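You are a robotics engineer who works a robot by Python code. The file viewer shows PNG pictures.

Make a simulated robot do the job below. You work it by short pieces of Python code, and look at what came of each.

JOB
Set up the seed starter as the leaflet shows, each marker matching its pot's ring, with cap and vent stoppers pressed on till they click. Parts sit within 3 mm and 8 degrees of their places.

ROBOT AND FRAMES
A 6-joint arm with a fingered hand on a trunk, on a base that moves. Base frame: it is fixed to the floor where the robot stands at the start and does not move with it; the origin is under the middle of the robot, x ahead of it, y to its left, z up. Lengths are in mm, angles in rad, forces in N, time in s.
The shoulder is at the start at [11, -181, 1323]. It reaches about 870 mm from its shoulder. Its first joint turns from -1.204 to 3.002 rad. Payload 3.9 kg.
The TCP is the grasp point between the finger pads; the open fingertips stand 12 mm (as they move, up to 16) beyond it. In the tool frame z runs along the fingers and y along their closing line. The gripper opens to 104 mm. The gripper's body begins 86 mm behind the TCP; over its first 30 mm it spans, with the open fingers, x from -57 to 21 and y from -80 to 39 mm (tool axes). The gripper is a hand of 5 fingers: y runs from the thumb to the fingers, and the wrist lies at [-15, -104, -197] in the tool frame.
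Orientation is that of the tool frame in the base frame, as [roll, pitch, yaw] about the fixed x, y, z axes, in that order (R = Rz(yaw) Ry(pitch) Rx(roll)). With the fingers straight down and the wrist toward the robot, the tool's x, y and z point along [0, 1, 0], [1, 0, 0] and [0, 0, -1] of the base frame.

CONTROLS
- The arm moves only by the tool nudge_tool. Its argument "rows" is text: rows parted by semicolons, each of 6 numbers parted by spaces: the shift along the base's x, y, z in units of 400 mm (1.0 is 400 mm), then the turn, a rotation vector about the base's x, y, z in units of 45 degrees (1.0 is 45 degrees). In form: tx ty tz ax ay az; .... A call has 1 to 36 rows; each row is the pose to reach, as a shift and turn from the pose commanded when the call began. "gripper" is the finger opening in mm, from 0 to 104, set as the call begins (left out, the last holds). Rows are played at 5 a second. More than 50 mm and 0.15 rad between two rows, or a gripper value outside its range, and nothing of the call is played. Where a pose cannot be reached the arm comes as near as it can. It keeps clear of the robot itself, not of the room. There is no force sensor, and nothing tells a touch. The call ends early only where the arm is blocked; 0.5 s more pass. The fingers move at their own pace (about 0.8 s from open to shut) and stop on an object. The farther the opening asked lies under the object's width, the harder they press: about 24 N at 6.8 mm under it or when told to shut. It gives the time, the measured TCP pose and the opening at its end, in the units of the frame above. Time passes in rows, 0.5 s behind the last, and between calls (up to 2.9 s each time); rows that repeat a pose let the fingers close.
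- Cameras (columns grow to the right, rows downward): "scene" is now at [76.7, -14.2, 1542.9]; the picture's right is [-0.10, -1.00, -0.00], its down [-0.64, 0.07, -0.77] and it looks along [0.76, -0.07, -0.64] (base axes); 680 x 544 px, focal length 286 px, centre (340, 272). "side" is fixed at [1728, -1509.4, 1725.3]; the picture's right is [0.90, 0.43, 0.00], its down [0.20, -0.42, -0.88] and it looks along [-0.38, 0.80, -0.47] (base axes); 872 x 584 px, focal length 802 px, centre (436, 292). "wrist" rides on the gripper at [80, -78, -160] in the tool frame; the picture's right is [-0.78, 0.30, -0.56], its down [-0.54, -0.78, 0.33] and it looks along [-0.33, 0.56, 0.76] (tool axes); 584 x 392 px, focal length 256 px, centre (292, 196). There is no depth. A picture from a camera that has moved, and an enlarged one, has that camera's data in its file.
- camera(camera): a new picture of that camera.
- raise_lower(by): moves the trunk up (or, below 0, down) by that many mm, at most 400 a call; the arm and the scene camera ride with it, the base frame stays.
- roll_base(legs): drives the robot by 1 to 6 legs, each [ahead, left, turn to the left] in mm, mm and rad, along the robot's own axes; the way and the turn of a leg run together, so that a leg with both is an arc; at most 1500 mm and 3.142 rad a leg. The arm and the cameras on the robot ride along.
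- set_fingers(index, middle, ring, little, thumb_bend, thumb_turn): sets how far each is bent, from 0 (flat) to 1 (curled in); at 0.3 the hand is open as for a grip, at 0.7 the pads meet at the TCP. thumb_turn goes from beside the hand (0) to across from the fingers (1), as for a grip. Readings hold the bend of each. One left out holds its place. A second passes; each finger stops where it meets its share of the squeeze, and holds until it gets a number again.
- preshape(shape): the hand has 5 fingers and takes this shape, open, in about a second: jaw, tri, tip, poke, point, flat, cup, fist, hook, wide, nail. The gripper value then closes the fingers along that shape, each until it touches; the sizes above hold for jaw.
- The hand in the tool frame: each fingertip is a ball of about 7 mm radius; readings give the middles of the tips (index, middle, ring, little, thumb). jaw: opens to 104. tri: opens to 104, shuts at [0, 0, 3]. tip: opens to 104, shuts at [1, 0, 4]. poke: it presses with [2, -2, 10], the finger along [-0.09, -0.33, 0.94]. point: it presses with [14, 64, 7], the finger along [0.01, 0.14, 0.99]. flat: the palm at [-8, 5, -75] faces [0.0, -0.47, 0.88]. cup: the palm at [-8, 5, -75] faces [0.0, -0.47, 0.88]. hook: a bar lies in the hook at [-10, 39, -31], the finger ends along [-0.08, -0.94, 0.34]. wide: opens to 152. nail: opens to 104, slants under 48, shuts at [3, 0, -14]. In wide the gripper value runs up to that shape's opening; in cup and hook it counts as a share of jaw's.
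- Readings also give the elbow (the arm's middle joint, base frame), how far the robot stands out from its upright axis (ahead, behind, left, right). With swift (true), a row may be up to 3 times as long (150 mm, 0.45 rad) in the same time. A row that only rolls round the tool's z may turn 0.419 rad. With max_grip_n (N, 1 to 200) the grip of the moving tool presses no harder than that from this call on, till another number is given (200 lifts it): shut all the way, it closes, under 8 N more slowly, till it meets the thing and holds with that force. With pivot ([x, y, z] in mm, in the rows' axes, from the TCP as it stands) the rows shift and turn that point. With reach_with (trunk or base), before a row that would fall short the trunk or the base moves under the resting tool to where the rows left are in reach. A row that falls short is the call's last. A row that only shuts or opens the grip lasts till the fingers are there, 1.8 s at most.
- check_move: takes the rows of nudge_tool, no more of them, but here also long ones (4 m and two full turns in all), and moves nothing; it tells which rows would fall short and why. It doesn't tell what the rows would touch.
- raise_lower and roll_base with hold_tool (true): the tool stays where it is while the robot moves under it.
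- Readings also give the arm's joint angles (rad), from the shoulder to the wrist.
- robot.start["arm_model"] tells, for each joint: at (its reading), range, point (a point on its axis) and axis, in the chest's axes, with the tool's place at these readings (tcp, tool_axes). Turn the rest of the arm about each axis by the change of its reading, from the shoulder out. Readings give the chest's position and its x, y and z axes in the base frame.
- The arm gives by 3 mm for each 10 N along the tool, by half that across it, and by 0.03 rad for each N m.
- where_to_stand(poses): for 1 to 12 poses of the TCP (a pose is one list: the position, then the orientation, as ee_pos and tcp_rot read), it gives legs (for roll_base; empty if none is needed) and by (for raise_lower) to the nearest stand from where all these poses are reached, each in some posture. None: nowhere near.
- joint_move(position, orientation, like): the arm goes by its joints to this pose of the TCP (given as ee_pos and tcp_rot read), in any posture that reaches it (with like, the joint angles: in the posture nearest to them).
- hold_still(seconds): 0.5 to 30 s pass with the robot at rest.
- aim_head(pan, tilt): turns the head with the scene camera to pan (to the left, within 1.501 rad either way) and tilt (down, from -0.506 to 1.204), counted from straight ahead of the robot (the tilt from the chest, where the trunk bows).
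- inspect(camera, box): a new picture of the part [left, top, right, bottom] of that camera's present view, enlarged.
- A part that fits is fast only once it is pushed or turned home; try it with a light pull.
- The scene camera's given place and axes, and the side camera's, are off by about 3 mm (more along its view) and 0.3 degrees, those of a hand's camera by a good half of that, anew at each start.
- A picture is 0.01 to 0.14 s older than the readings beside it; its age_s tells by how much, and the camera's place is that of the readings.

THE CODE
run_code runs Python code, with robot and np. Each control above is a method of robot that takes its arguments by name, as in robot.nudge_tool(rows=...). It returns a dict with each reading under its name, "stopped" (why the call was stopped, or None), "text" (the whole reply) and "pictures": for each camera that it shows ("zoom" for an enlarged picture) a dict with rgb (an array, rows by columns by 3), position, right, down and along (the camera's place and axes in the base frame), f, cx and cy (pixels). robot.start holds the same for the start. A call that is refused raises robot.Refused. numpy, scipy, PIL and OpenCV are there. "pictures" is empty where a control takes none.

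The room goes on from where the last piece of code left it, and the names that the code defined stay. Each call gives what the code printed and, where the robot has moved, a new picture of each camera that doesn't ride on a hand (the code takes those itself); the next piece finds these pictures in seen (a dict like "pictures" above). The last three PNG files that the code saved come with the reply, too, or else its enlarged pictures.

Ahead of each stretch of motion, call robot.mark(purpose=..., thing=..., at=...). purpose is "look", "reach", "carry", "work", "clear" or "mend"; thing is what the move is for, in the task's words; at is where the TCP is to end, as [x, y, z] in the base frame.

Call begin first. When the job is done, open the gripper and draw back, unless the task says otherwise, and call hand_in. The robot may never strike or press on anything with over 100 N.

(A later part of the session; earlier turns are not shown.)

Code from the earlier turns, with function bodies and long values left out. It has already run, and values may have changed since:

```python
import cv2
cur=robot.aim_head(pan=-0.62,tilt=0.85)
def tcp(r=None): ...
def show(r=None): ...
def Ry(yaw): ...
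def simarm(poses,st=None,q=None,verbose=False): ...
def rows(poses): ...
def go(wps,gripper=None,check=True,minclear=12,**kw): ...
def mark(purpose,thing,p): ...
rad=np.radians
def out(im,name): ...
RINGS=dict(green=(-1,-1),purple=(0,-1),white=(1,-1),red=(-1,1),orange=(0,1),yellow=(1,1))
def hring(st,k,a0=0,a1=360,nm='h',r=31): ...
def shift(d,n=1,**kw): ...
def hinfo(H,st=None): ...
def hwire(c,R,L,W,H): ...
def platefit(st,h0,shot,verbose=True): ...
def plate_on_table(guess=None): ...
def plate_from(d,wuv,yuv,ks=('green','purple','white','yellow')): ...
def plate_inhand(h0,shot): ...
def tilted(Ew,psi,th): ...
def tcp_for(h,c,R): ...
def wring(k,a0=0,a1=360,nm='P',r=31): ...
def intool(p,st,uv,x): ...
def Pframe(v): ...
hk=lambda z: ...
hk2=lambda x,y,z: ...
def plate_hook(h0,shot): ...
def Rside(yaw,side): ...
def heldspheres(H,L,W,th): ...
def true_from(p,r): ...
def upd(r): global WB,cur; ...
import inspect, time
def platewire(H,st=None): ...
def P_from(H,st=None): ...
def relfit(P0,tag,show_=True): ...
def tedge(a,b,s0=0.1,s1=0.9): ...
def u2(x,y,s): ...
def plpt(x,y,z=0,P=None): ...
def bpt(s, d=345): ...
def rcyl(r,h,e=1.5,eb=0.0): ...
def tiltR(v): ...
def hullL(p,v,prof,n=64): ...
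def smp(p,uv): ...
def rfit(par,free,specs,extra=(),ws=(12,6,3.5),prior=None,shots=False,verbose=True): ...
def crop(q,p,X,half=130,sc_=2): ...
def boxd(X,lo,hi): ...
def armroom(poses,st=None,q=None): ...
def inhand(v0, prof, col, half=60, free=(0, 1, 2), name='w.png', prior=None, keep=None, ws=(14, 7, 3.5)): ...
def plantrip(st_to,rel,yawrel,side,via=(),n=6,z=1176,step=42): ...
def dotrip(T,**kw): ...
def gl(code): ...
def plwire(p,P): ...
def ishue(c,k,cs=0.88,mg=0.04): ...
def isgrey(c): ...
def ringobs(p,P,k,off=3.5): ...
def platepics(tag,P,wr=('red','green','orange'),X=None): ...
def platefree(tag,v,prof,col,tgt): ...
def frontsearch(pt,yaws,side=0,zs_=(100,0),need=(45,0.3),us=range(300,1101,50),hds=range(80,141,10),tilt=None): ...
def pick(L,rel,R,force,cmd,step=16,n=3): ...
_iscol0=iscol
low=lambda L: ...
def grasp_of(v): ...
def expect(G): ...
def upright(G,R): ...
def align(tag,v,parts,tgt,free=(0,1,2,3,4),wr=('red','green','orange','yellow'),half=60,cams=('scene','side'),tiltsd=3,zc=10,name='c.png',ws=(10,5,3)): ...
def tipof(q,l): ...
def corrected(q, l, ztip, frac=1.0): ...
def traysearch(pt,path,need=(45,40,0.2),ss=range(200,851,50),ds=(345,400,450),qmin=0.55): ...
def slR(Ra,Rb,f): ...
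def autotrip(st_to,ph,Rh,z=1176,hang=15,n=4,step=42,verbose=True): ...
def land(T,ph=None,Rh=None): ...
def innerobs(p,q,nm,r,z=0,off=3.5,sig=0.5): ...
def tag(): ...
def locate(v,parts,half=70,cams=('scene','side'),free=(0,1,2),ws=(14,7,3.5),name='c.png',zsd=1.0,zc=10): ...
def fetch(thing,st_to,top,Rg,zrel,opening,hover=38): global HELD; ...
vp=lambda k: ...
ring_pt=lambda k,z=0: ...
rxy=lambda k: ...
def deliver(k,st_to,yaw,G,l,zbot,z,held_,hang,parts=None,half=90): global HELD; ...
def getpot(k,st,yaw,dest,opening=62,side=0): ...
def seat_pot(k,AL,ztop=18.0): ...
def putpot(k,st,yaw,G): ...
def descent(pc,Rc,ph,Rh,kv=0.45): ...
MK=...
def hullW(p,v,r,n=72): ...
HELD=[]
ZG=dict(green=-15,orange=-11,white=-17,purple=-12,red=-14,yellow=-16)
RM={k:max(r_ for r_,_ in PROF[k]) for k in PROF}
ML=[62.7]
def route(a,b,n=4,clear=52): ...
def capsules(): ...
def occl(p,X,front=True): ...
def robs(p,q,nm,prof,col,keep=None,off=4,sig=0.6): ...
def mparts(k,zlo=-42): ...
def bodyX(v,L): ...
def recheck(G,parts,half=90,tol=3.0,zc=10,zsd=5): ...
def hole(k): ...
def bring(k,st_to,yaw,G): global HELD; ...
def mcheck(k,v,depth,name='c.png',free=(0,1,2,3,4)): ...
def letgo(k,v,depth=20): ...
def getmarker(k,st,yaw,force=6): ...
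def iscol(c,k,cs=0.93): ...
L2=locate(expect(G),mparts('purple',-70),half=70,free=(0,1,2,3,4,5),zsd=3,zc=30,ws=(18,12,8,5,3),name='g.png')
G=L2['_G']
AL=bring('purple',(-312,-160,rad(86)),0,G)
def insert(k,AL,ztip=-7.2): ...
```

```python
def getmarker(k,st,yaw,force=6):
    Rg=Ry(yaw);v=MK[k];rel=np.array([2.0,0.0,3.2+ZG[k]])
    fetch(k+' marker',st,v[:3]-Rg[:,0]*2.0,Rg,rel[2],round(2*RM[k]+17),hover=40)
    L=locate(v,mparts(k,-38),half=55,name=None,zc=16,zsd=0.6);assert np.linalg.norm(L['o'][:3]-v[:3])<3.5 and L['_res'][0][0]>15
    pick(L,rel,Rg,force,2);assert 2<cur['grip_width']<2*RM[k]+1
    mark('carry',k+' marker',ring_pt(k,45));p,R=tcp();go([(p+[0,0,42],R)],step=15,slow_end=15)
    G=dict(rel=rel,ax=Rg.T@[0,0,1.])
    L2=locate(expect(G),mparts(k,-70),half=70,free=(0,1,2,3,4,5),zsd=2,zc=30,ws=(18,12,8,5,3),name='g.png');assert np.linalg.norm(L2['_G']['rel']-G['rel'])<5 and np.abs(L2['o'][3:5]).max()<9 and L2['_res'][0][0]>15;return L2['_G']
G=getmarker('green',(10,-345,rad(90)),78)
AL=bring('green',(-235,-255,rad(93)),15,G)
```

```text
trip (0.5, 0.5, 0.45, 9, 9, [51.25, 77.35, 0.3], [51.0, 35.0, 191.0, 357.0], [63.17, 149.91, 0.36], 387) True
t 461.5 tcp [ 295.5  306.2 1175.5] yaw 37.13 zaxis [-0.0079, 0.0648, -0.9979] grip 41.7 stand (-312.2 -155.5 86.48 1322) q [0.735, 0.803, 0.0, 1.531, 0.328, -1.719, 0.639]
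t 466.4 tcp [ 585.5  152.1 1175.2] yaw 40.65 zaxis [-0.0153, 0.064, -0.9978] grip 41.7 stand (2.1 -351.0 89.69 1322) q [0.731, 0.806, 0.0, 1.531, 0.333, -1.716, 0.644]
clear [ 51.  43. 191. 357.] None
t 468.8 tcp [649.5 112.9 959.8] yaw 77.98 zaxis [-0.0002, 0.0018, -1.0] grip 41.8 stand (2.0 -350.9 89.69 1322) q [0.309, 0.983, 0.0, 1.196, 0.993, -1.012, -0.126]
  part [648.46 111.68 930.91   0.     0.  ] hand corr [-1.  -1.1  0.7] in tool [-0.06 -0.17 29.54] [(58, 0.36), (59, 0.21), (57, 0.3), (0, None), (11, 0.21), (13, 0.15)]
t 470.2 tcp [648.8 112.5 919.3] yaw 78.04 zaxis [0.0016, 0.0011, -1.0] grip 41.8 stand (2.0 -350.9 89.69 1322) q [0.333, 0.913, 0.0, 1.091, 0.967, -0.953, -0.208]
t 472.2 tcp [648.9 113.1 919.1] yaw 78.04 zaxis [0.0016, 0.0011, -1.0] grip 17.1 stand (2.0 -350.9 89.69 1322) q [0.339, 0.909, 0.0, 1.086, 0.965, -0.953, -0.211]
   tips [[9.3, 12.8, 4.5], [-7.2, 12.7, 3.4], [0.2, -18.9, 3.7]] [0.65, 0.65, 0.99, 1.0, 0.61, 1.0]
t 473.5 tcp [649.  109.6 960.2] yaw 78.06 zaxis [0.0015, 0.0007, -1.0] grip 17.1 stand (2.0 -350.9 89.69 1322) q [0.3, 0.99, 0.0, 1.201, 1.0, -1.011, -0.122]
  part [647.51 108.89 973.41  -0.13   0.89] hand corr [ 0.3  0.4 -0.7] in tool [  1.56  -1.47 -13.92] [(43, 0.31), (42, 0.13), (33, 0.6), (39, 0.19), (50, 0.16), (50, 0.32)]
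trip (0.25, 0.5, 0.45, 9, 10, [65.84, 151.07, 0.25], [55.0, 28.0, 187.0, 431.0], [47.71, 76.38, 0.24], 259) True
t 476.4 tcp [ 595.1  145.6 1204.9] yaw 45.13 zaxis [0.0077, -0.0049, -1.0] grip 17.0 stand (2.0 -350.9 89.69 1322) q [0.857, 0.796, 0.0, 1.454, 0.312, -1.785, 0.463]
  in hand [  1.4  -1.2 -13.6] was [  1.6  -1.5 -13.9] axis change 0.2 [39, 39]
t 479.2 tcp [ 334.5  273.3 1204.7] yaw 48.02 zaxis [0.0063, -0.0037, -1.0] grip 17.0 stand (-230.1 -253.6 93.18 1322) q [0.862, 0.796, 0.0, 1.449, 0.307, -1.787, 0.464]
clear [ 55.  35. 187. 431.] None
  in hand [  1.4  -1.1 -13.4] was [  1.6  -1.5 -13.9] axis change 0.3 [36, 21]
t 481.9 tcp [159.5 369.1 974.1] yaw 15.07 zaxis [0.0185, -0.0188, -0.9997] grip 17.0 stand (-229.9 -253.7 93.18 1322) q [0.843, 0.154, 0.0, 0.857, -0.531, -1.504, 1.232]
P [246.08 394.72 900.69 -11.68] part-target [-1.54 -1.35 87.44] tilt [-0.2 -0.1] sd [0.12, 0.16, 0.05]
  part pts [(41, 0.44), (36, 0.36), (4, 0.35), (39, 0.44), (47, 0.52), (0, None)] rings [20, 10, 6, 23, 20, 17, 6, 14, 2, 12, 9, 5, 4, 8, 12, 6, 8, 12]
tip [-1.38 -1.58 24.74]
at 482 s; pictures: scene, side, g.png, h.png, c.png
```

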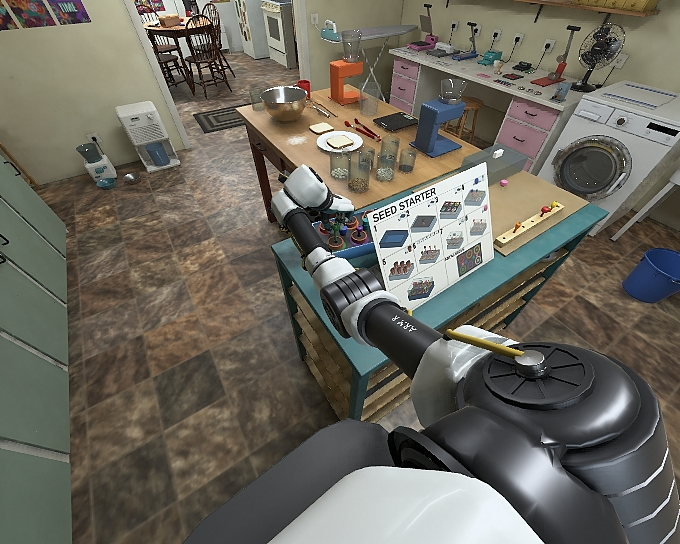

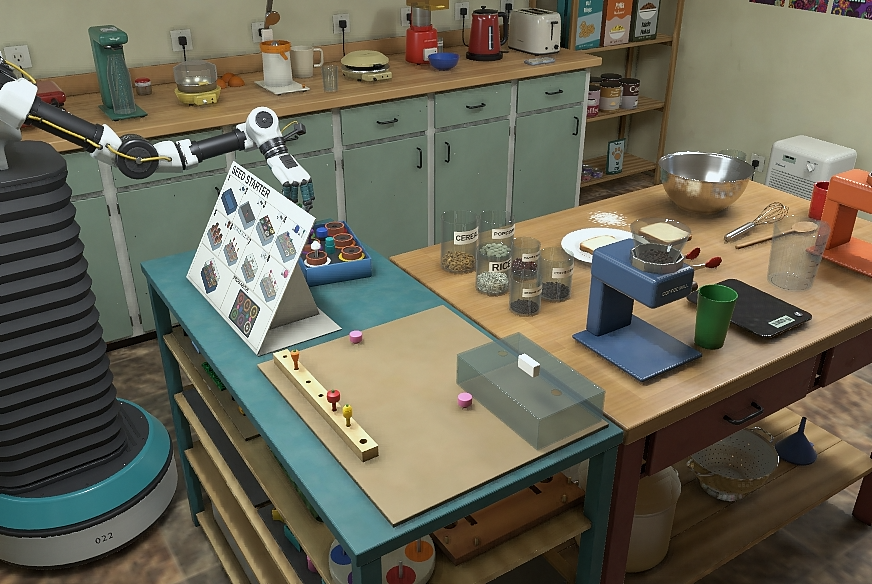

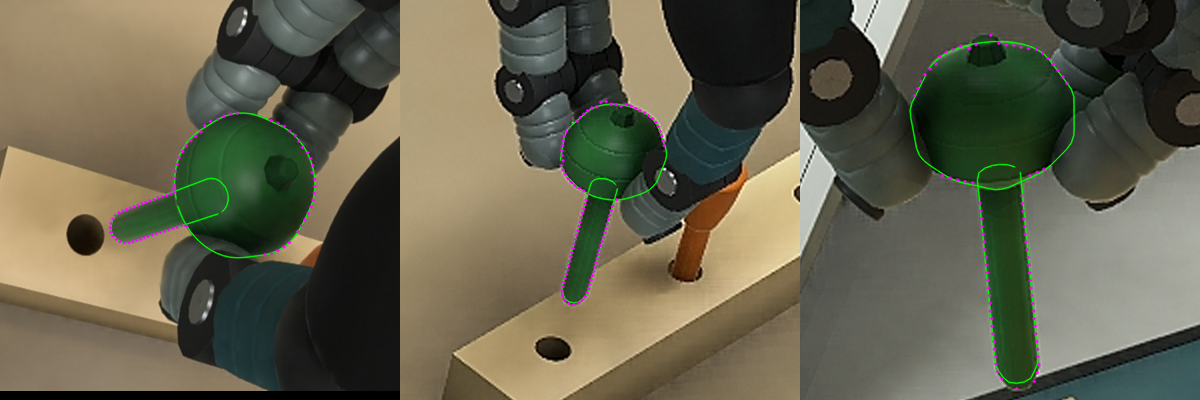

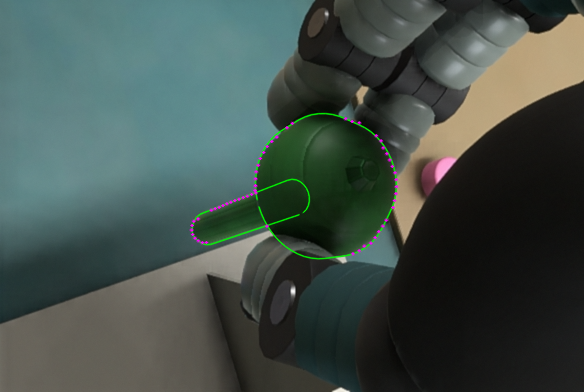

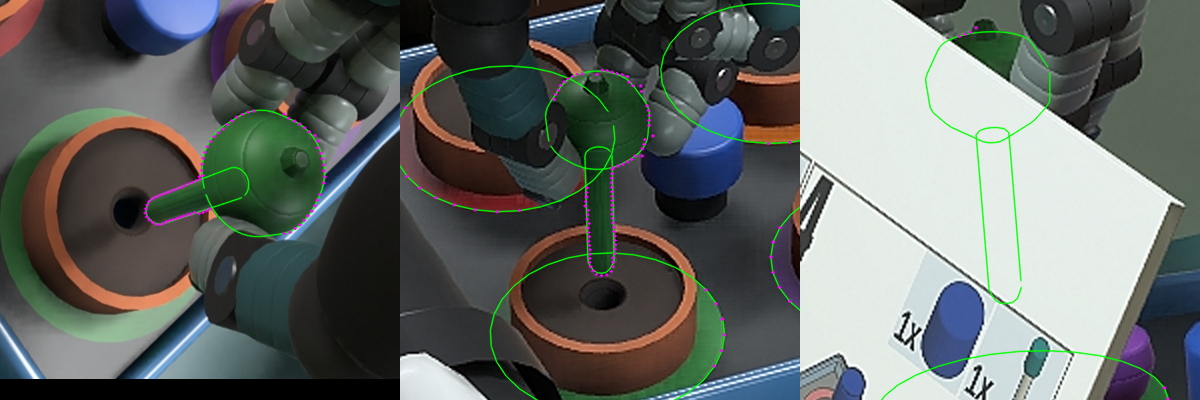

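```python
A3=insert('green',AL,-7.0);assert abs(A3['_e'][2]-54.6)<1.5
ZG['yellow']=-14.5
G=getmarker('yellow',(275,-345,rad(88)),62,force=5)
AL=bring('yellow',(-355,112,rad(55)),0,G)
```

```text
t 483.8 tcp [161.2 372.1 942.5] yaw 15.01 zaxis [0.0131, -0.0084, -0.9999] grip 17.0 stand (-229.9 -253.7 93.18 1322) q [0.833, 0.152, 0.0, 0.77, -0.532, -1.412, 1.292]
P [245.99 394.95 900.83 -11.7 ] part-target [ 0.21  1.41 55.34] tilt [-0.7 -0.4] sd [1.11, 0.85]
  part pts [(43, 0.26), (37, 0.31), (0, None), (0, None), (5, 0.16), (0, None)] rings [18, 3, 0, 22, 18, 16, 14, 14, 2, 11, 7, 5, 4, 8, 12, 7, 8, 12]
tip [ 0.69  0.7  -7.36]
t 486.0 tcp [159.2 371.2 988. ] yaw 15.21 zaxis [0.0121, -0.007, -0.9999] grip 41.5 stand (-229.9 -253.7 93.18 1322) q [0.853, 0.157, 0.0, 0.885, -0.522, -1.525, 1.218]
P [245.51 394.8  900.75 -11.67] part-target [ 0.94  0.79 54.78] tilt [ 0.4 -0.2] sd [1.24, 0.83]
  part pts [(59, 0.39), (59, 0.25), (0, None), (0, None), (9, 0.14), (0, None)] rings [19, 20, 6, 24, 20, 18, 5, 14, 2, 18, 12, 5, 4, 8, 12, 6, 9, 12]
tip [ 1.11  1.22 -7.92]
trip (0.5, 0.5, 0.45, 8, 9, [62.5, 76.37, 0.23], [50.0, 37.0, 186.0, 442.0], [215.26, 129.72, 0.26], 525) True
t 488.2 tcp [ 260.7  316.5 1175. ] yaw 40.87 zaxis [0.0109, -0.0088, -0.9999] grip 33.0 stand (-229.9 -253.7 93.18 1323) q [0.909, 0.518, 0.0, 1.393, -0.038, -1.808, 0.555]
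t 493.9 tcp [ 813.3  173.9 1177.1] yaw 35.87 zaxis [0.0103, -0.0032, -0.9999] grip 33.0 stand (274.3 -346.8 87.91 1322) q [0.901, 0.524, 0.0, 1.407, -0.03, -1.805, 0.559]
clear [ 50.  44. 186. 442.] None
t 496.3 tcp [908.2 113.2 955. ] yaw 61.67 zaxis [0.0009, -0.0019, -1.0] grip 33.0 stand (274.2 -346.8 87.91 1323) q [0.339, 0.857, 0.0, 1.274, 0.642, -1.075, 0.258]
  part [907.68 115.64 930.67   0.     0.  ] hand corr [0.1 0.9 1.3] in tool [ 1.37  1.12 25.68] [(49, 1.16), (39, 0.74), (44, 0.92), (4, 0.49), (11, 0.33), (12, 0.08), (24, 0.34), (30, 0.13), (32, 0.22)]
t 497.8 tcp [909.9 116.1 919.2] yaw 62.32 zaxis [-0.0023, -0.0004, -1.0] grip 33.0 stand (274.2 -346.8 87.91 1323) q [0.358, 0.798, 0.0, 1.169, 0.62, -0.997, 0.192]
t 499.5 tcp [910.  115.9 919.6] yaw 62.32 zaxis [-0.0017, -0.0006, -1.0] grip 7.5 stand (274.2 -346.8 87.91 1323) q [0.358, 0.799, 0.0, 1.169, 0.62, -0.997, 0.194]
   tips [[9.8, 10.2, 3.9], [-8.2, 10.2, 5.1], [0.3, -12.7, 3.0]] [0.67, 0.67, 0.98, 1.0, 0.66, 1.0]
t 500.9 tcp [910.3 114.2 962.2] yaw 62.23 zaxis [0.0006, -0.0009, -1.0] grip 7.5 stand (274.2 -346.8 87.91 1323) q [0.346, 0.866, 0.0, 1.276, 0.658, -1.084, 0.248]
  part [909.68 114.71 974.14  -0.28   2.73] hand corr [ 0.2  0.4 -0.6] in tool [  0.74  -0.36 -12.48] [(21, 1.13), (23, 0.88), (8, 0.46), (41, 0.68), (45, 0.46), (49, 0.59), (28, 0.5), (11, 0.13), (1, 1.38)]
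trip (0.75, 0.5, 0.45, 11, 8, [141.41, 124.51, 0.28], [50.0, 28.0, 179.0, 311.0], [45.28, 73.6, 0.31], 928) True
t 503.5 tcp [ 741.   244.6 1204.8] yaw 47.69 zaxis [0.0218, -0.0052, -0.9997] grip 7.5 stand (274.2 -346.8 87.91 1322) q [1.093, 0.316, 0.0, 1.222, -0.148, -1.737, 0.386]
  in hand [  0.9   0.1 -11.9] was [  0.7  -0.4 -12.5] axis change 1.9 [24, 39, 28]
t 510.1 tcp [ 373.6  352.6 1205. ] yaw 14.61 zaxis [0.0159, -0.018, -0.9997] grip 8.0 stand (-337.8 110.5 54.91 1323) q [1.094, 0.312, 0.0, 1.22, -0.154, -1.733, 0.386]
clear [ 50.  36. 179. 311.] None
  in hand [  0.4  -0.4 -12.2] was [  0.7  -0.4 -12.5] axis change 1.1 [30, 39, 26]
t 512.2 tcp [330.7 419.2 974.8] yaw 0.04 zaxis [0.0155, -0.0265, -0.9995] grip 8.0 stand (-337.8 110.4 54.91 1323) q [0.833, 0.096, 0.0, 0.904, -0.466, -1.33, 0.906]
P [245.13 394.78 900.63 -11.68] part-target [-0.84 -1.78 85.51] tilt [0.  0.2] sd [0.12, 0.13, 0.05]
  part pts [(15, 0.55), (22, 0.58), (0, None), (38, 0.34), (45, 0.44), (51, 0.19), (25, 0.54), (11, 0.16), (0, None)] rings [12, 10, 24, 22, 0, 0, 9, 9, 1, 7, 4, 8, 12, 5, 7, 12]
tip [-1.01 -1.75 22.81]
at 512 s; pictures: scene, side, g.png, h.png, c.png
```

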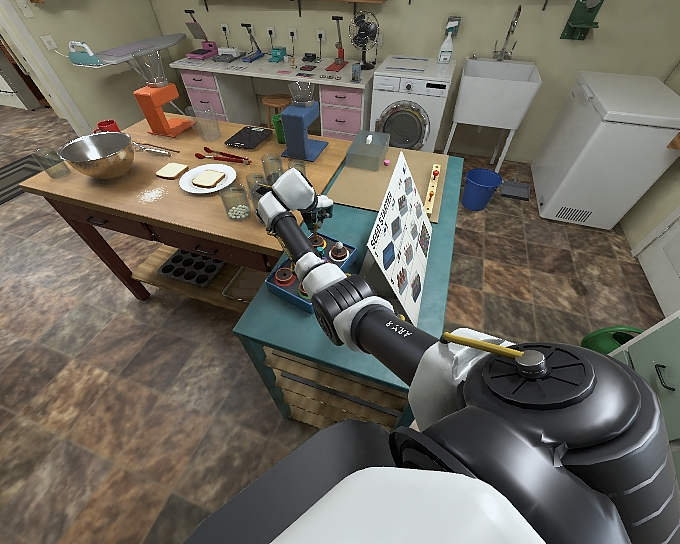

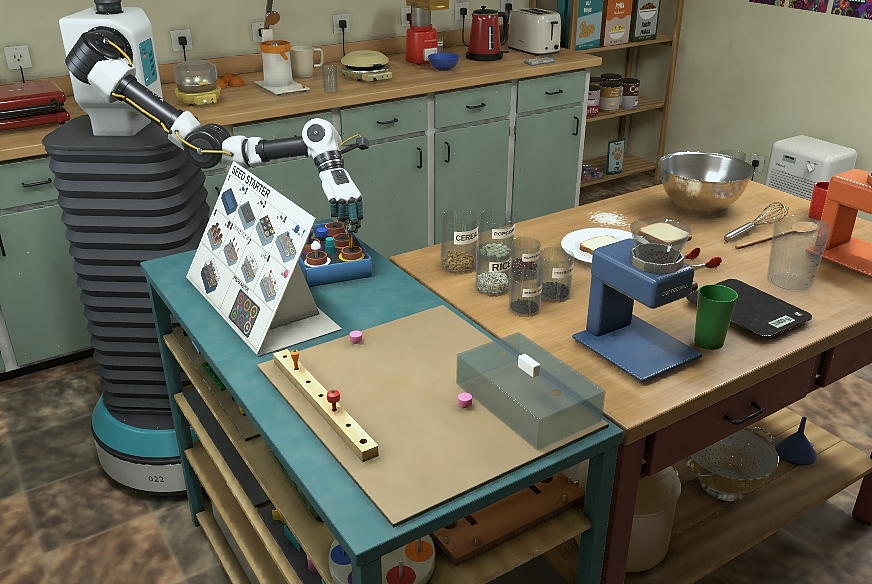

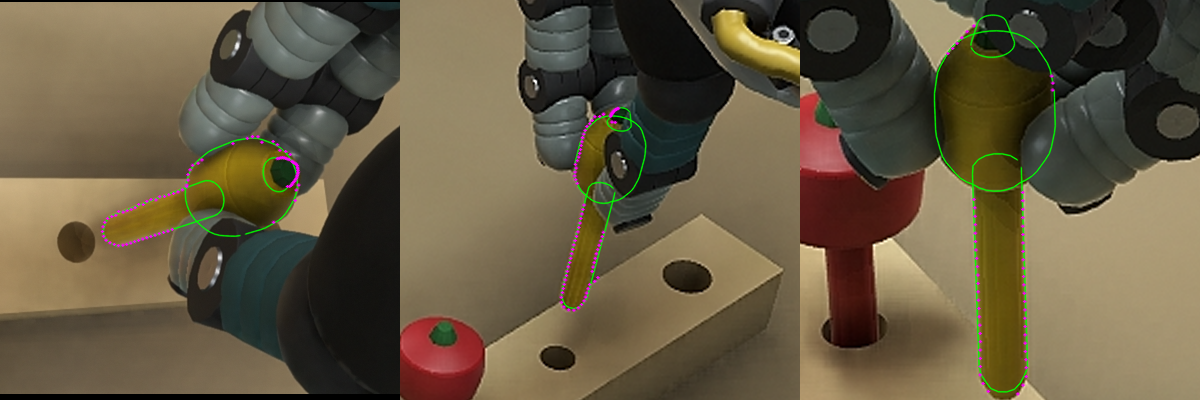

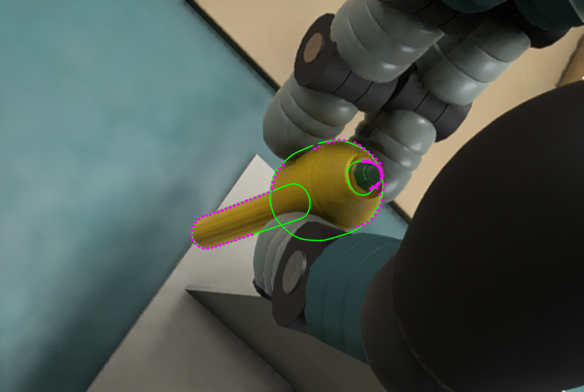

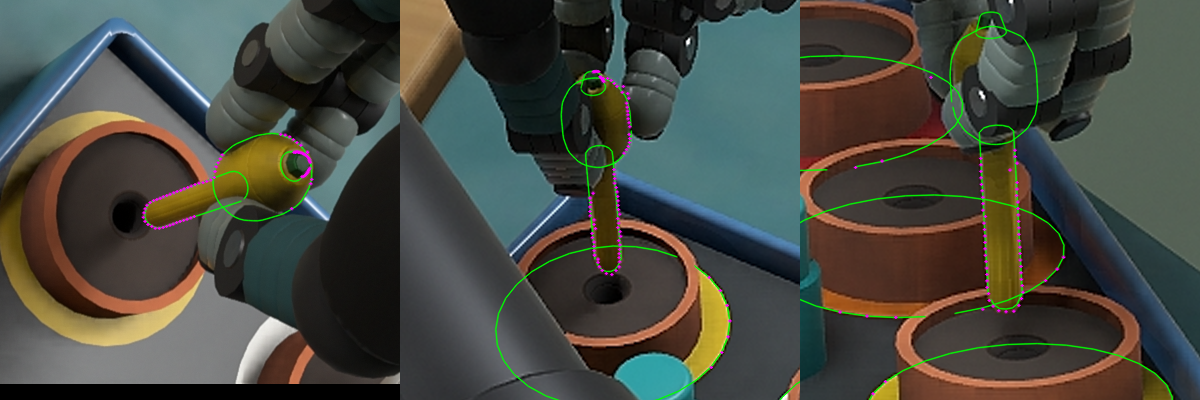

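```python
A3=insert('yellow',AL,-7.0);assert abs(A3['_e'][2]-54.6)<1.5
out(cv2.imread('c.png')[...,::-1],'y.png')
ZG['orange']=-10
exec(inspect.getsource(getmarker).replace('force,2)','force,0)').replace("2<cur['grip_width']","0.5<cur['grip_width']"))
G=getmarker('orange',(70,-345,rad(89)),68,force=5);print(cur['fingertips'])
```

```text
t 514.0 tcp [331.8 421.4 944.5] yaw 0.10 zaxis [0.0171, -0.0254, -0.9995] grip 8.0 stand (-337.8 110.4 54.91 1323) q [0.826, 0.093, 0.0, 0.812, -0.483, -1.244, 0.955]
P [245.59 394.65 900.6  -11.68] part-target [-0.75  0.79 55.13] tilt [-0.4 -0.6] sd [0.23, 0.27]
  part pts [(15, 0.2), (21, 0.48), (0, None), (3, 0.2), (3, 0.58), (11, 0.3), (28, 0.48), (10, 0.29), (0, None)] rings [8, 17, 20, 0, 2, 7, 6, 1, 11, 5, 8, 12, 4, 7, 12]
tip [-0.05  0.36 -7.56]
t 516.4 tcp [333.3 422.6 988.8] yaw 0.07 zaxis [0.0151, -0.0259, -0.9996] grip 31.5 stand (-337.8 110.4 54.91 1323) q [0.855, 0.094, 0.0, 0.911, -0.466, -1.356, 0.892]
P [246.05 394.75 900.59 -11.69] part-target [-0.66  0.18 54.71] tilt [-0.1 -0.4] sd [0.18, 0.24]
  part pts [(51, 0.6), (45, 0.44), (42, 0.64), (4, 1.49), (10, 1.14), (12, 0.13), (24, 0.32), (29, 0.22), (26, 0.31)] rings [12, 11, 22, 22, 0, 0, 9, 13, 0, 7, 5, 8, 12, 6, 7, 12]
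tip [-0.26  0.03 -7.98]
trip (0.25, 0.25, 0.75, 8, 12, [26.38, 68.25, 0.27], [51.0, 28.0, 191.0, 326.0], [27.34, 113.9, 0.27], 714) False
Traceback (most recent call last):
  File "code163", line 5, in <module>
    G=getmarker('orange',(70,-345,rad(89)),68,force=5);print(cur['fingertips'])
  File "code132", line 14, in fetch
    HELD=[];pg=np.array(top,float)+[0,0,zrel];T=autotrip(st_to,pg+[0,0,hover],Rg);assert T and T['ok']
                                                                                         ^^^^^^^^^^^^^
AssertionError
at 516 s; pictures: scene, side, h.png, c.png, y.png
```

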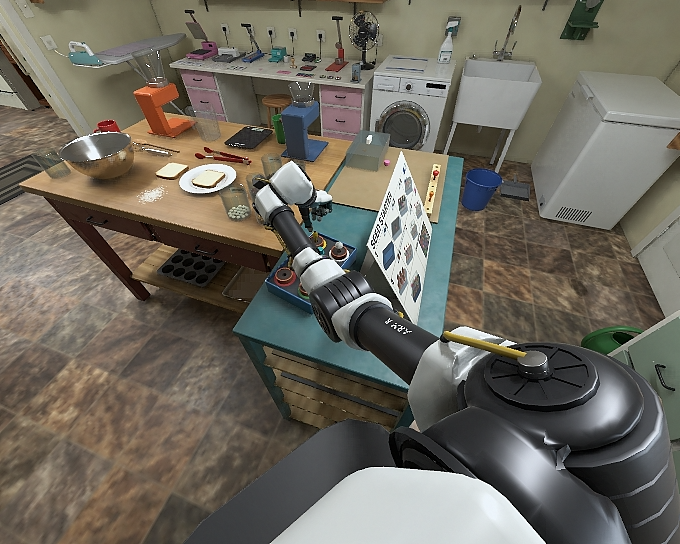

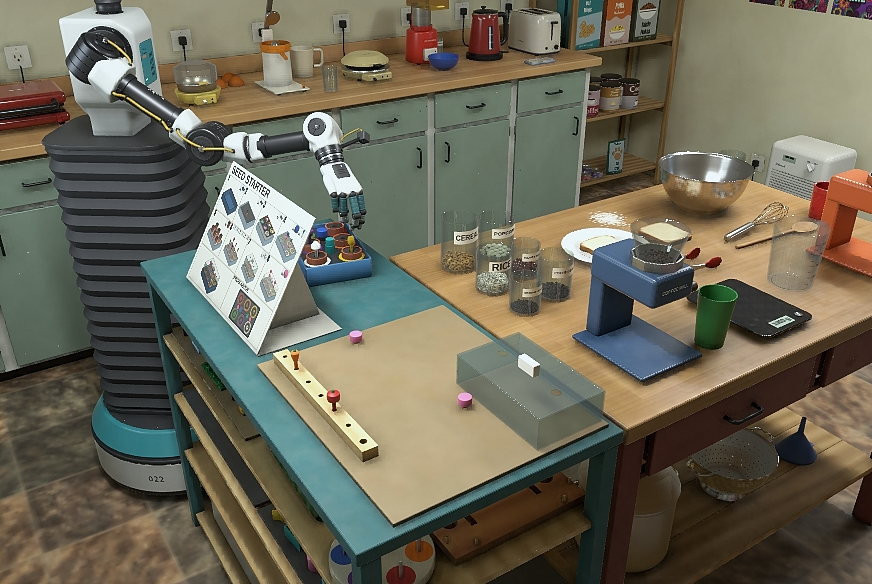

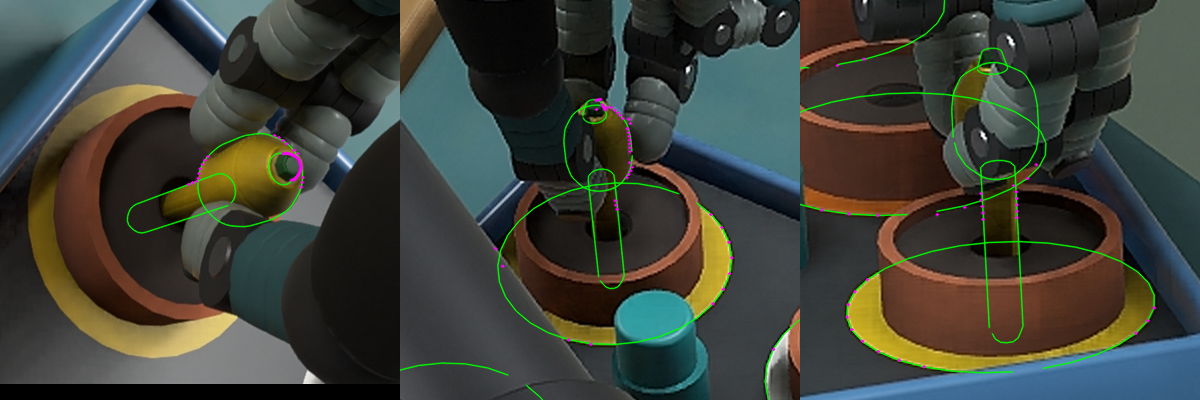

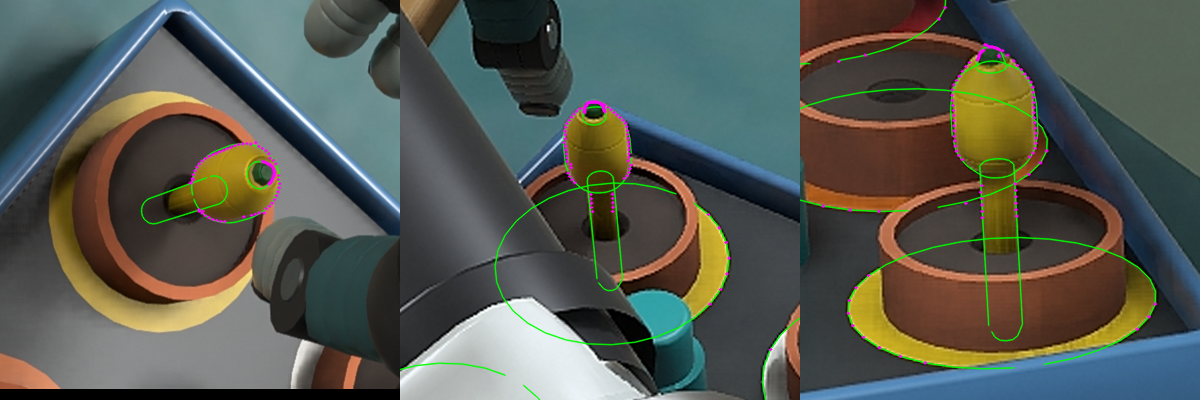

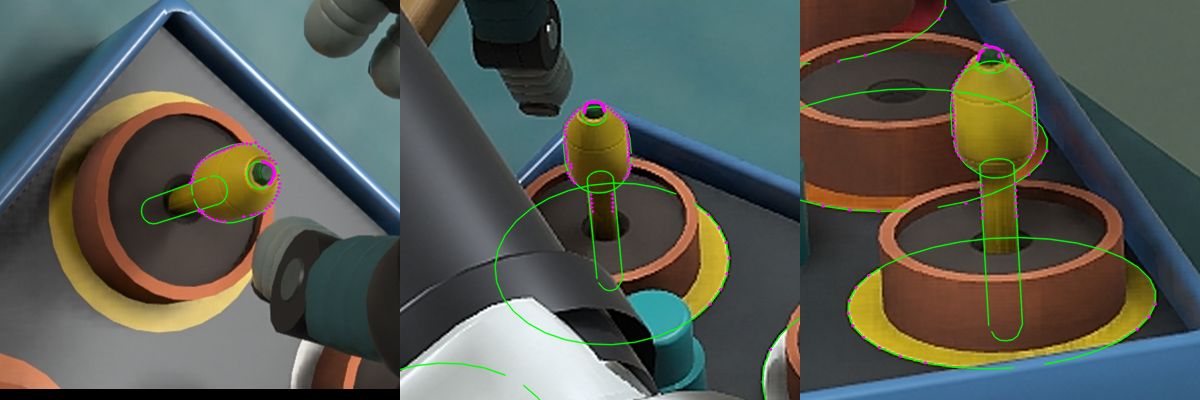

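```python
def fetch(thing,st_to,top,Rg,zrel,opening,hover=38):
    global HELD
    HELD=[];pg=np.array(top,float)+[0,0,zrel]
    for z_ in(1178,1200,1222):
        T=autotrip(st_to,pg+[0,0,hover],Rg,z=z_)
        if T and T['ok'] and min(T['info'][5][0],T['info'][7][0])>36:break
    assert T and T['ok']
    mark('reach',thing,pg);dotrip(T,gripper=opening);land(T)
G=getmarker('orange',(80,-345,rad(88)),68,force=5);print(cur['fingertips'])
```

```text
trip (0.25, 0.25, 0.75, 8, 11, [29.19, 68.26, 0.27], [51.0, 30.0, 191.0, 327.0], [30.7, 113.77, 0.27], 725) True
trip (0, 0.5, 0.75, 8, 13, [59.73, 68.29, 0.33], [51.0, 61.0, 191.0, 327.0], [39.41, 117.4, 0.27], 725) True
t 518.6 tcp [ 334.4  422.2 1202.9] yaw 17.57 zaxis [0.0136, -0.0104, -0.9999] grip 31.5 stand (-337.8 110.4 54.91 1323) q [1.134, 0.157, 0.0, 1.145, -0.257, -1.696, 0.412]
t 525.4 tcp [ 461.5  287.  1201.9] yaw 50.99 zaxis [0.0166, -0.001, -0.9999] grip 31.5 stand (71.2 -347.3 88.43 1322) q [1.134, 0.155, 0.0, 1.145, -0.258, -1.696, 0.412]
clear [ 51.  68. 191. 327.] None
t 528.9 tcp [700.5 109.8 965.1] yaw 68.19 zaxis [0.0001, 0.0039, -1.0] grip 31.5 stand (71.0 -347.3 88.43 1323) q [0.269, 0.937, 0.0, 1.33, 0.789, -1.045, 0.178]
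  part [699.78 112.18 930.91   0.     0.  ] hand corr [-0.1  0.2  0.4] in tool [ 1.38  1.73 34.62] [(55, 0.35), (45, 0.31), (45, 0.29), (9, 0.74), (11, 0.21), (13, 0.11), (23, 0.58), (31, 0.21), (34, 0.34)]
t 530.2 tcp [703.3 112.  922.9] yaw 67.89 zaxis [0.0001, -0.0057, -1.0] grip 31.5 stand (71.0 -347.3 88.43 1323) q [0.307, 0.853, 0.0, 1.208, 0.74, -0.986, 0.098]
t 531.9 tcp [703.2 111.9 923. ] yaw 67.90 zaxis [0.0008, -0.0057, -1.0] grip 6.1 stand (71.0 -347.3 88.43 1323) q [0.307, 0.853, 0.0, 1.208, 0.738, -0.986, 0.099]
   tips [[8.4, 11.1, 3.7], [-7.9, 8.4, 3.2], [-1.2, -13.2, 2.8]] [0.66, 0.69, 0.97, 0.98, 0.66, 1.0]
t 533.3 tcp [702.4 112.5 964.5] yaw 67.97 zaxis [0.0021, -0.0058, -1.0] grip 4.8 stand (71.0 -347.3 88.43 1323) q [0.297, 0.922, 0.0, 1.307, 0.775, -1.061, 0.162]
  part [700.28 113.23 973.61  -0.42   0.51] hand corr [-0.2 -0.4  0.4] in tool [ 2.19  0.3  -8.7 ] [(32, 0.65), (23, 0.21), (7, 0.83), (46, 0.69), (50, 0.27), (52, 0.29), (24, 0.22), (32, 0.28), (34, 0.32)]
[[8.5, 10.1, 3.8], [-8.7, 7.1, 3.2], [-24.1, -5.2, -62.3], [-37.1, -7.1, -68.5], [-1.3, -12.0, 3.2]]
at 533 s; pictures: scene, side, g.png
```

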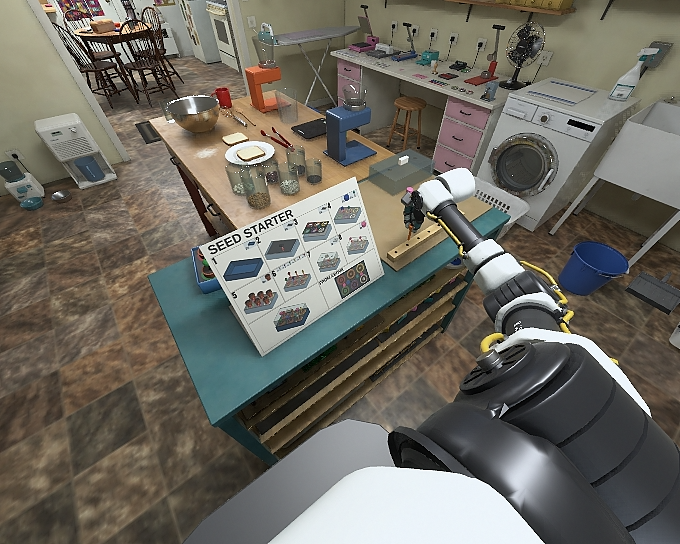

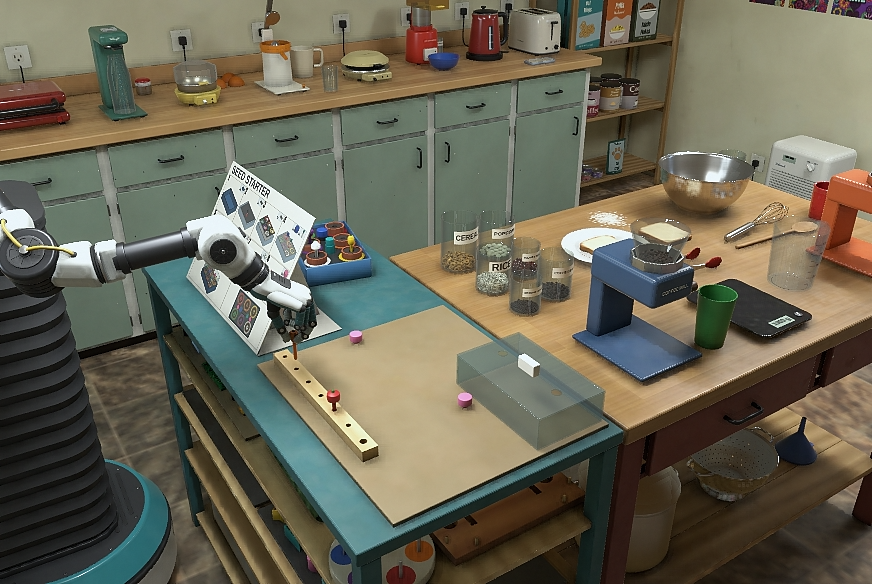

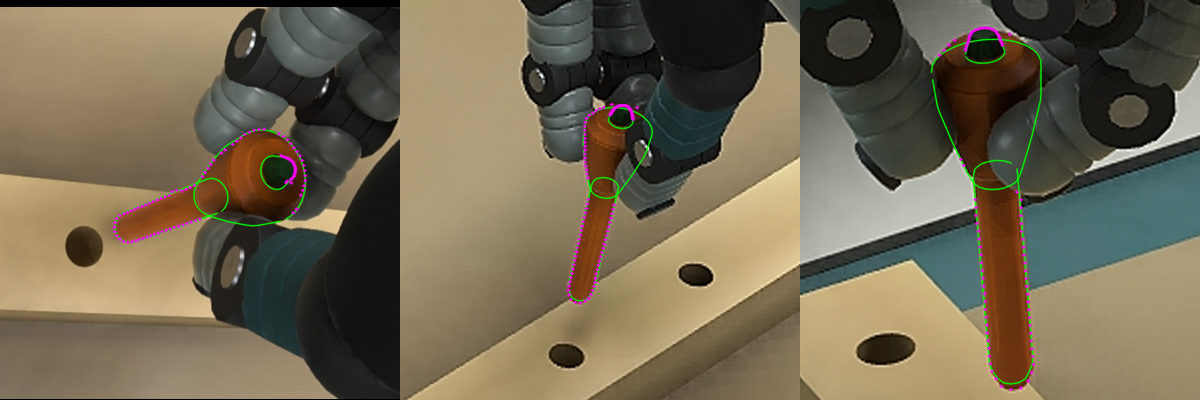

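```python
AL=bring('orange',(-338,-90,rad(85)),15,G)
```

```text
trip (0.5, 0.5, 0.45, 9, 8, [112.51, 144.31, 0.29], [51.0, 28.0, 189.0, 328.0], [50.13, 101.92, 0.31], 518) True
t 535.5 tcp [ 667.6  162.1 1204.4] yaw 43.30 zaxis [0.0039, -0.0062, -1.0] grip 4.9 stand (71.0 -347.3 88.43 1322) q [0.974, 0.686, 0.0, 1.311, 0.176, -1.747, 0.396]
  in hand [ 2.   0.8 -8.4] was [ 2.2  0.3 -8.7] axis change 0.5 [27, 46, 28]
t 540.1 tcp [ 291.7  388.3 1204.9] yaw 39.73 zaxis [0.0037, -0.0015, -1.0] grip 5.1 stand (-334.4 -84.8 84.53 1323) q [0.969, 0.688, 0.0, 1.318, 0.182, -1.745, 0.403]
clear [ 51.  37. 189. 328.] None
  in hand [ 2.1  0.7 -8.6] was [ 2.2  0.3 -8.7] axis change 0.4 [30, 45, 28]
t 542.3 tcp [256.6 431.8 978.3] yaw 15.30 zaxis [0.013, -0.0087, -0.9999] grip 4.6 stand (-334.4 -84.9 84.53 1322) q [0.766, 0.403, 0.0, 0.942, -0.257, -1.368, 0.979]
P [245.86 394.91 900.63 -11.68] part-target [ 1.4  -1.92 87.8 ] tilt [-2.8  0.6] sd [0.1, 0.15, 0.04]
  part pts [(39, 0.43), (6, 0.54), (3, 0.57), (43, 0.34), (8, 0.42), (34, 0.46), (27, 0.54), (0, None), (0, None)] rings [14, 6, 22, 23, 11, 10, 1, 10, 13, 0, 17, 4, 8, 12, 7, 7, 12]
tip [ 0.7  -4.99 25.18]
at 542 s; pictures: scene, side, h.png, c.png
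```

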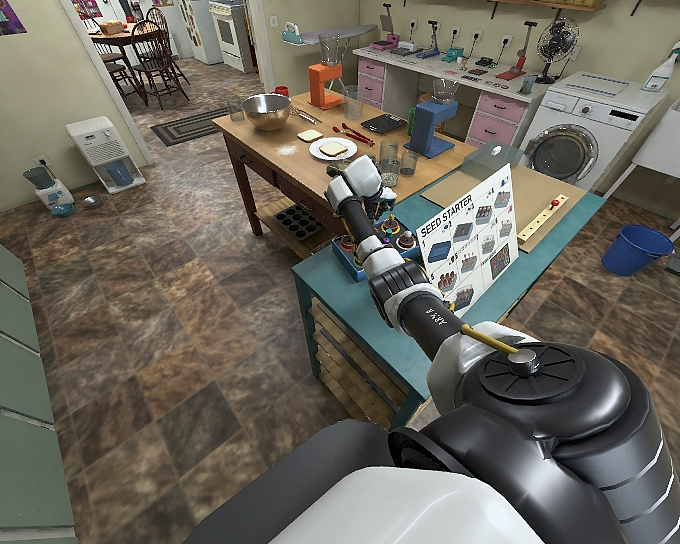

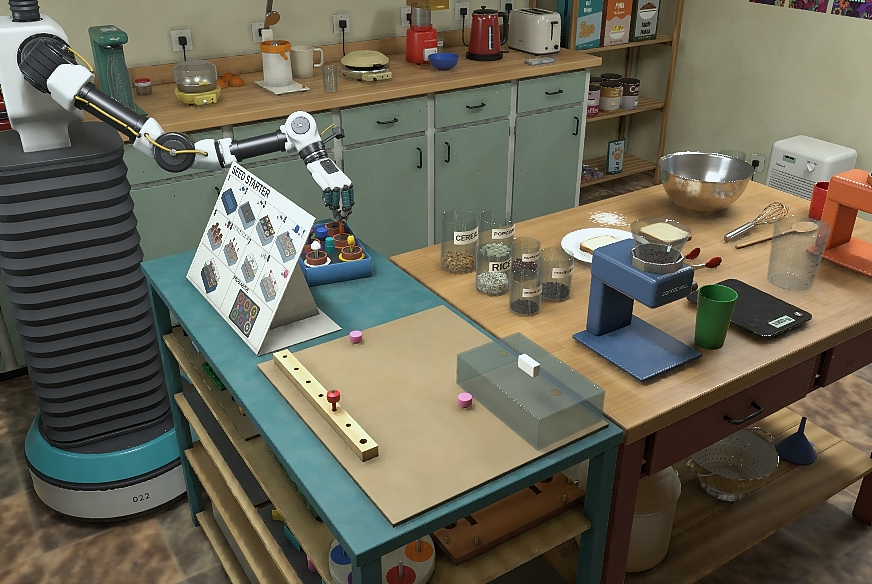

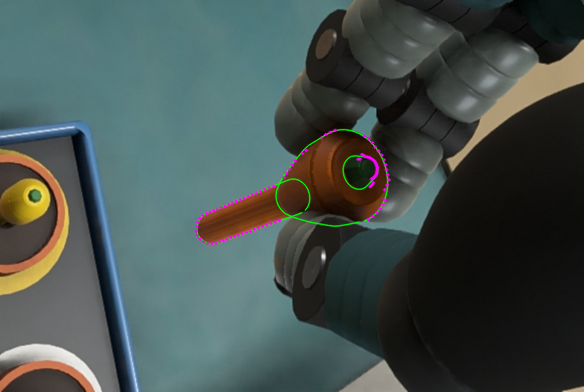

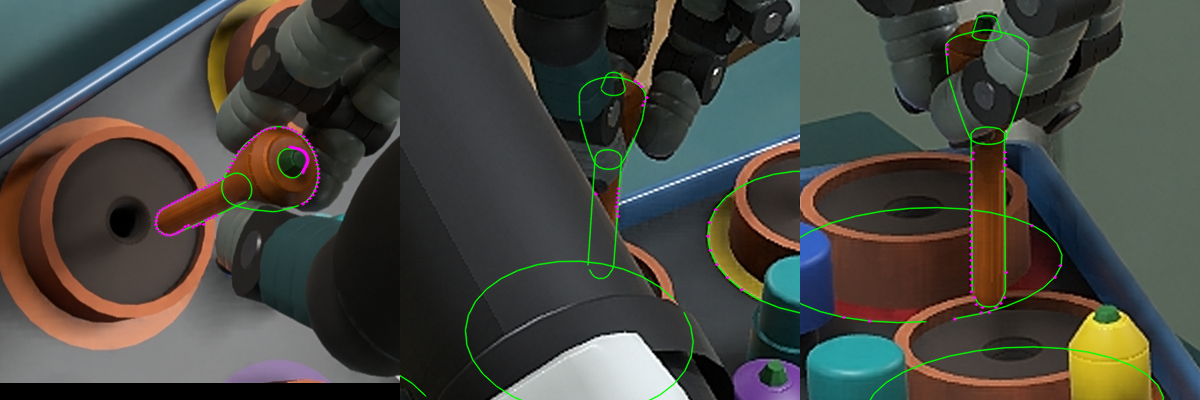

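```python
G=grasp_of(AL['o']);pa,Ra=corrected(AL,ML[0],18.5);go([(pa,Ra)],step=6,rstep=0.03,slow_end=3)
v=expect(G);v[5]=AL['o'][5];AL=align(tag(),v,mparts('orange',-70),hole('orange'),free=(0,1,2,3,4,5),half=80,zc=27,wr=tuple(RINGS),ws=(10,6,3),name='g.png');e=tipof(AL,ML[0]);print(e);assert np.hypot(e[0],e[1])<2.5
A3=insert('orange',AL,-7.0);assert abs(A3['_e'][2]-54.6)<1.5
```

```text
t 543.4 tcp [253.5 433.9 971.6] yaw 14.93 zaxis [0.0271, 0.0445, -0.9986] grip 5.1 stand (-334.4 -84.9 84.53 1322) q [0.716, 0.405, 0.0, 0.993, -0.253, -1.335, 1.028]
P [245.26 395.08 900.47 -11.68] part-target [-0.61 -0.82 82.54] tilt [0.6 1.4] sd [0.09, 0.15, 0.04]
  part pts [(40, 0.59), (11, 0.36), (7, 0.21), (41, 0.3), (4, 0.08), (44, 0.58), (28, 0.59), (0, None), (0, None)] rings [13, 7, 23, 25, 12, 8, 4, 10, 14, 6, 16, 4, 8, 12, 6, 7, 12]
[-2.18 -0.17 19.87]
t 545.0 tcp [255.7 433.1 945.5] yaw 15.01 zaxis [0.0519, 0.0325, -0.9981] grip 5.1 stand (-334.4 -84.9 84.53 1322) q [0.709, 0.384, 0.0, 0.908, -0.304, -1.251, 1.063]
P [245.96 394.62 900.99 -11.68] part-target [-0.24 -0.05 54.98] tilt [-0.2 -0.8] sd [0.22, 0.43]
  part pts [(36, 0.39), (9, 0.26), (3, 0.09), (5, 0.05), (0, None), (7, 0.33), (28, 0.35), (0, None), (0, None)] rings [9, 7, 23, 19, 7, 2, 6, 10, 11, 10, 17, 5, 8, 12, 5, 7, 12]
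tip [ 0.63 -0.23 -7.72]
t 547.3 tcp [253.9 434.6 991. ] yaw 14.94 zaxis [0.0525, 0.0322, -0.9981] grip 32.9 stand (-334.4 -84.9 84.53 1322) q [0.735, 0.401, 0.0, 1.019, -0.283, -1.374, 1.007]
P [245.88 394.9  900.61 -11.7 ] part-target [ 0.55  0.48 54.75] tilt [-0.  -0.4] sd [0.22, 0.42]
  part pts [(52, 0.18), (24, 0.16), (42, 0.42), (9, 0.28), (0, None), (11, 0.26), (25, 0.38), (31, 0.2), (34, 0.26)] rings [12, 2, 24, 22, 22, 8, 3, 10, 12, 4, 17, 4, 8, 12, 5, 7, 12]
tip [ 1.04  0.46 -7.95]
at 547 s; pictures: scene, side, g.png, h.png, c.png
```

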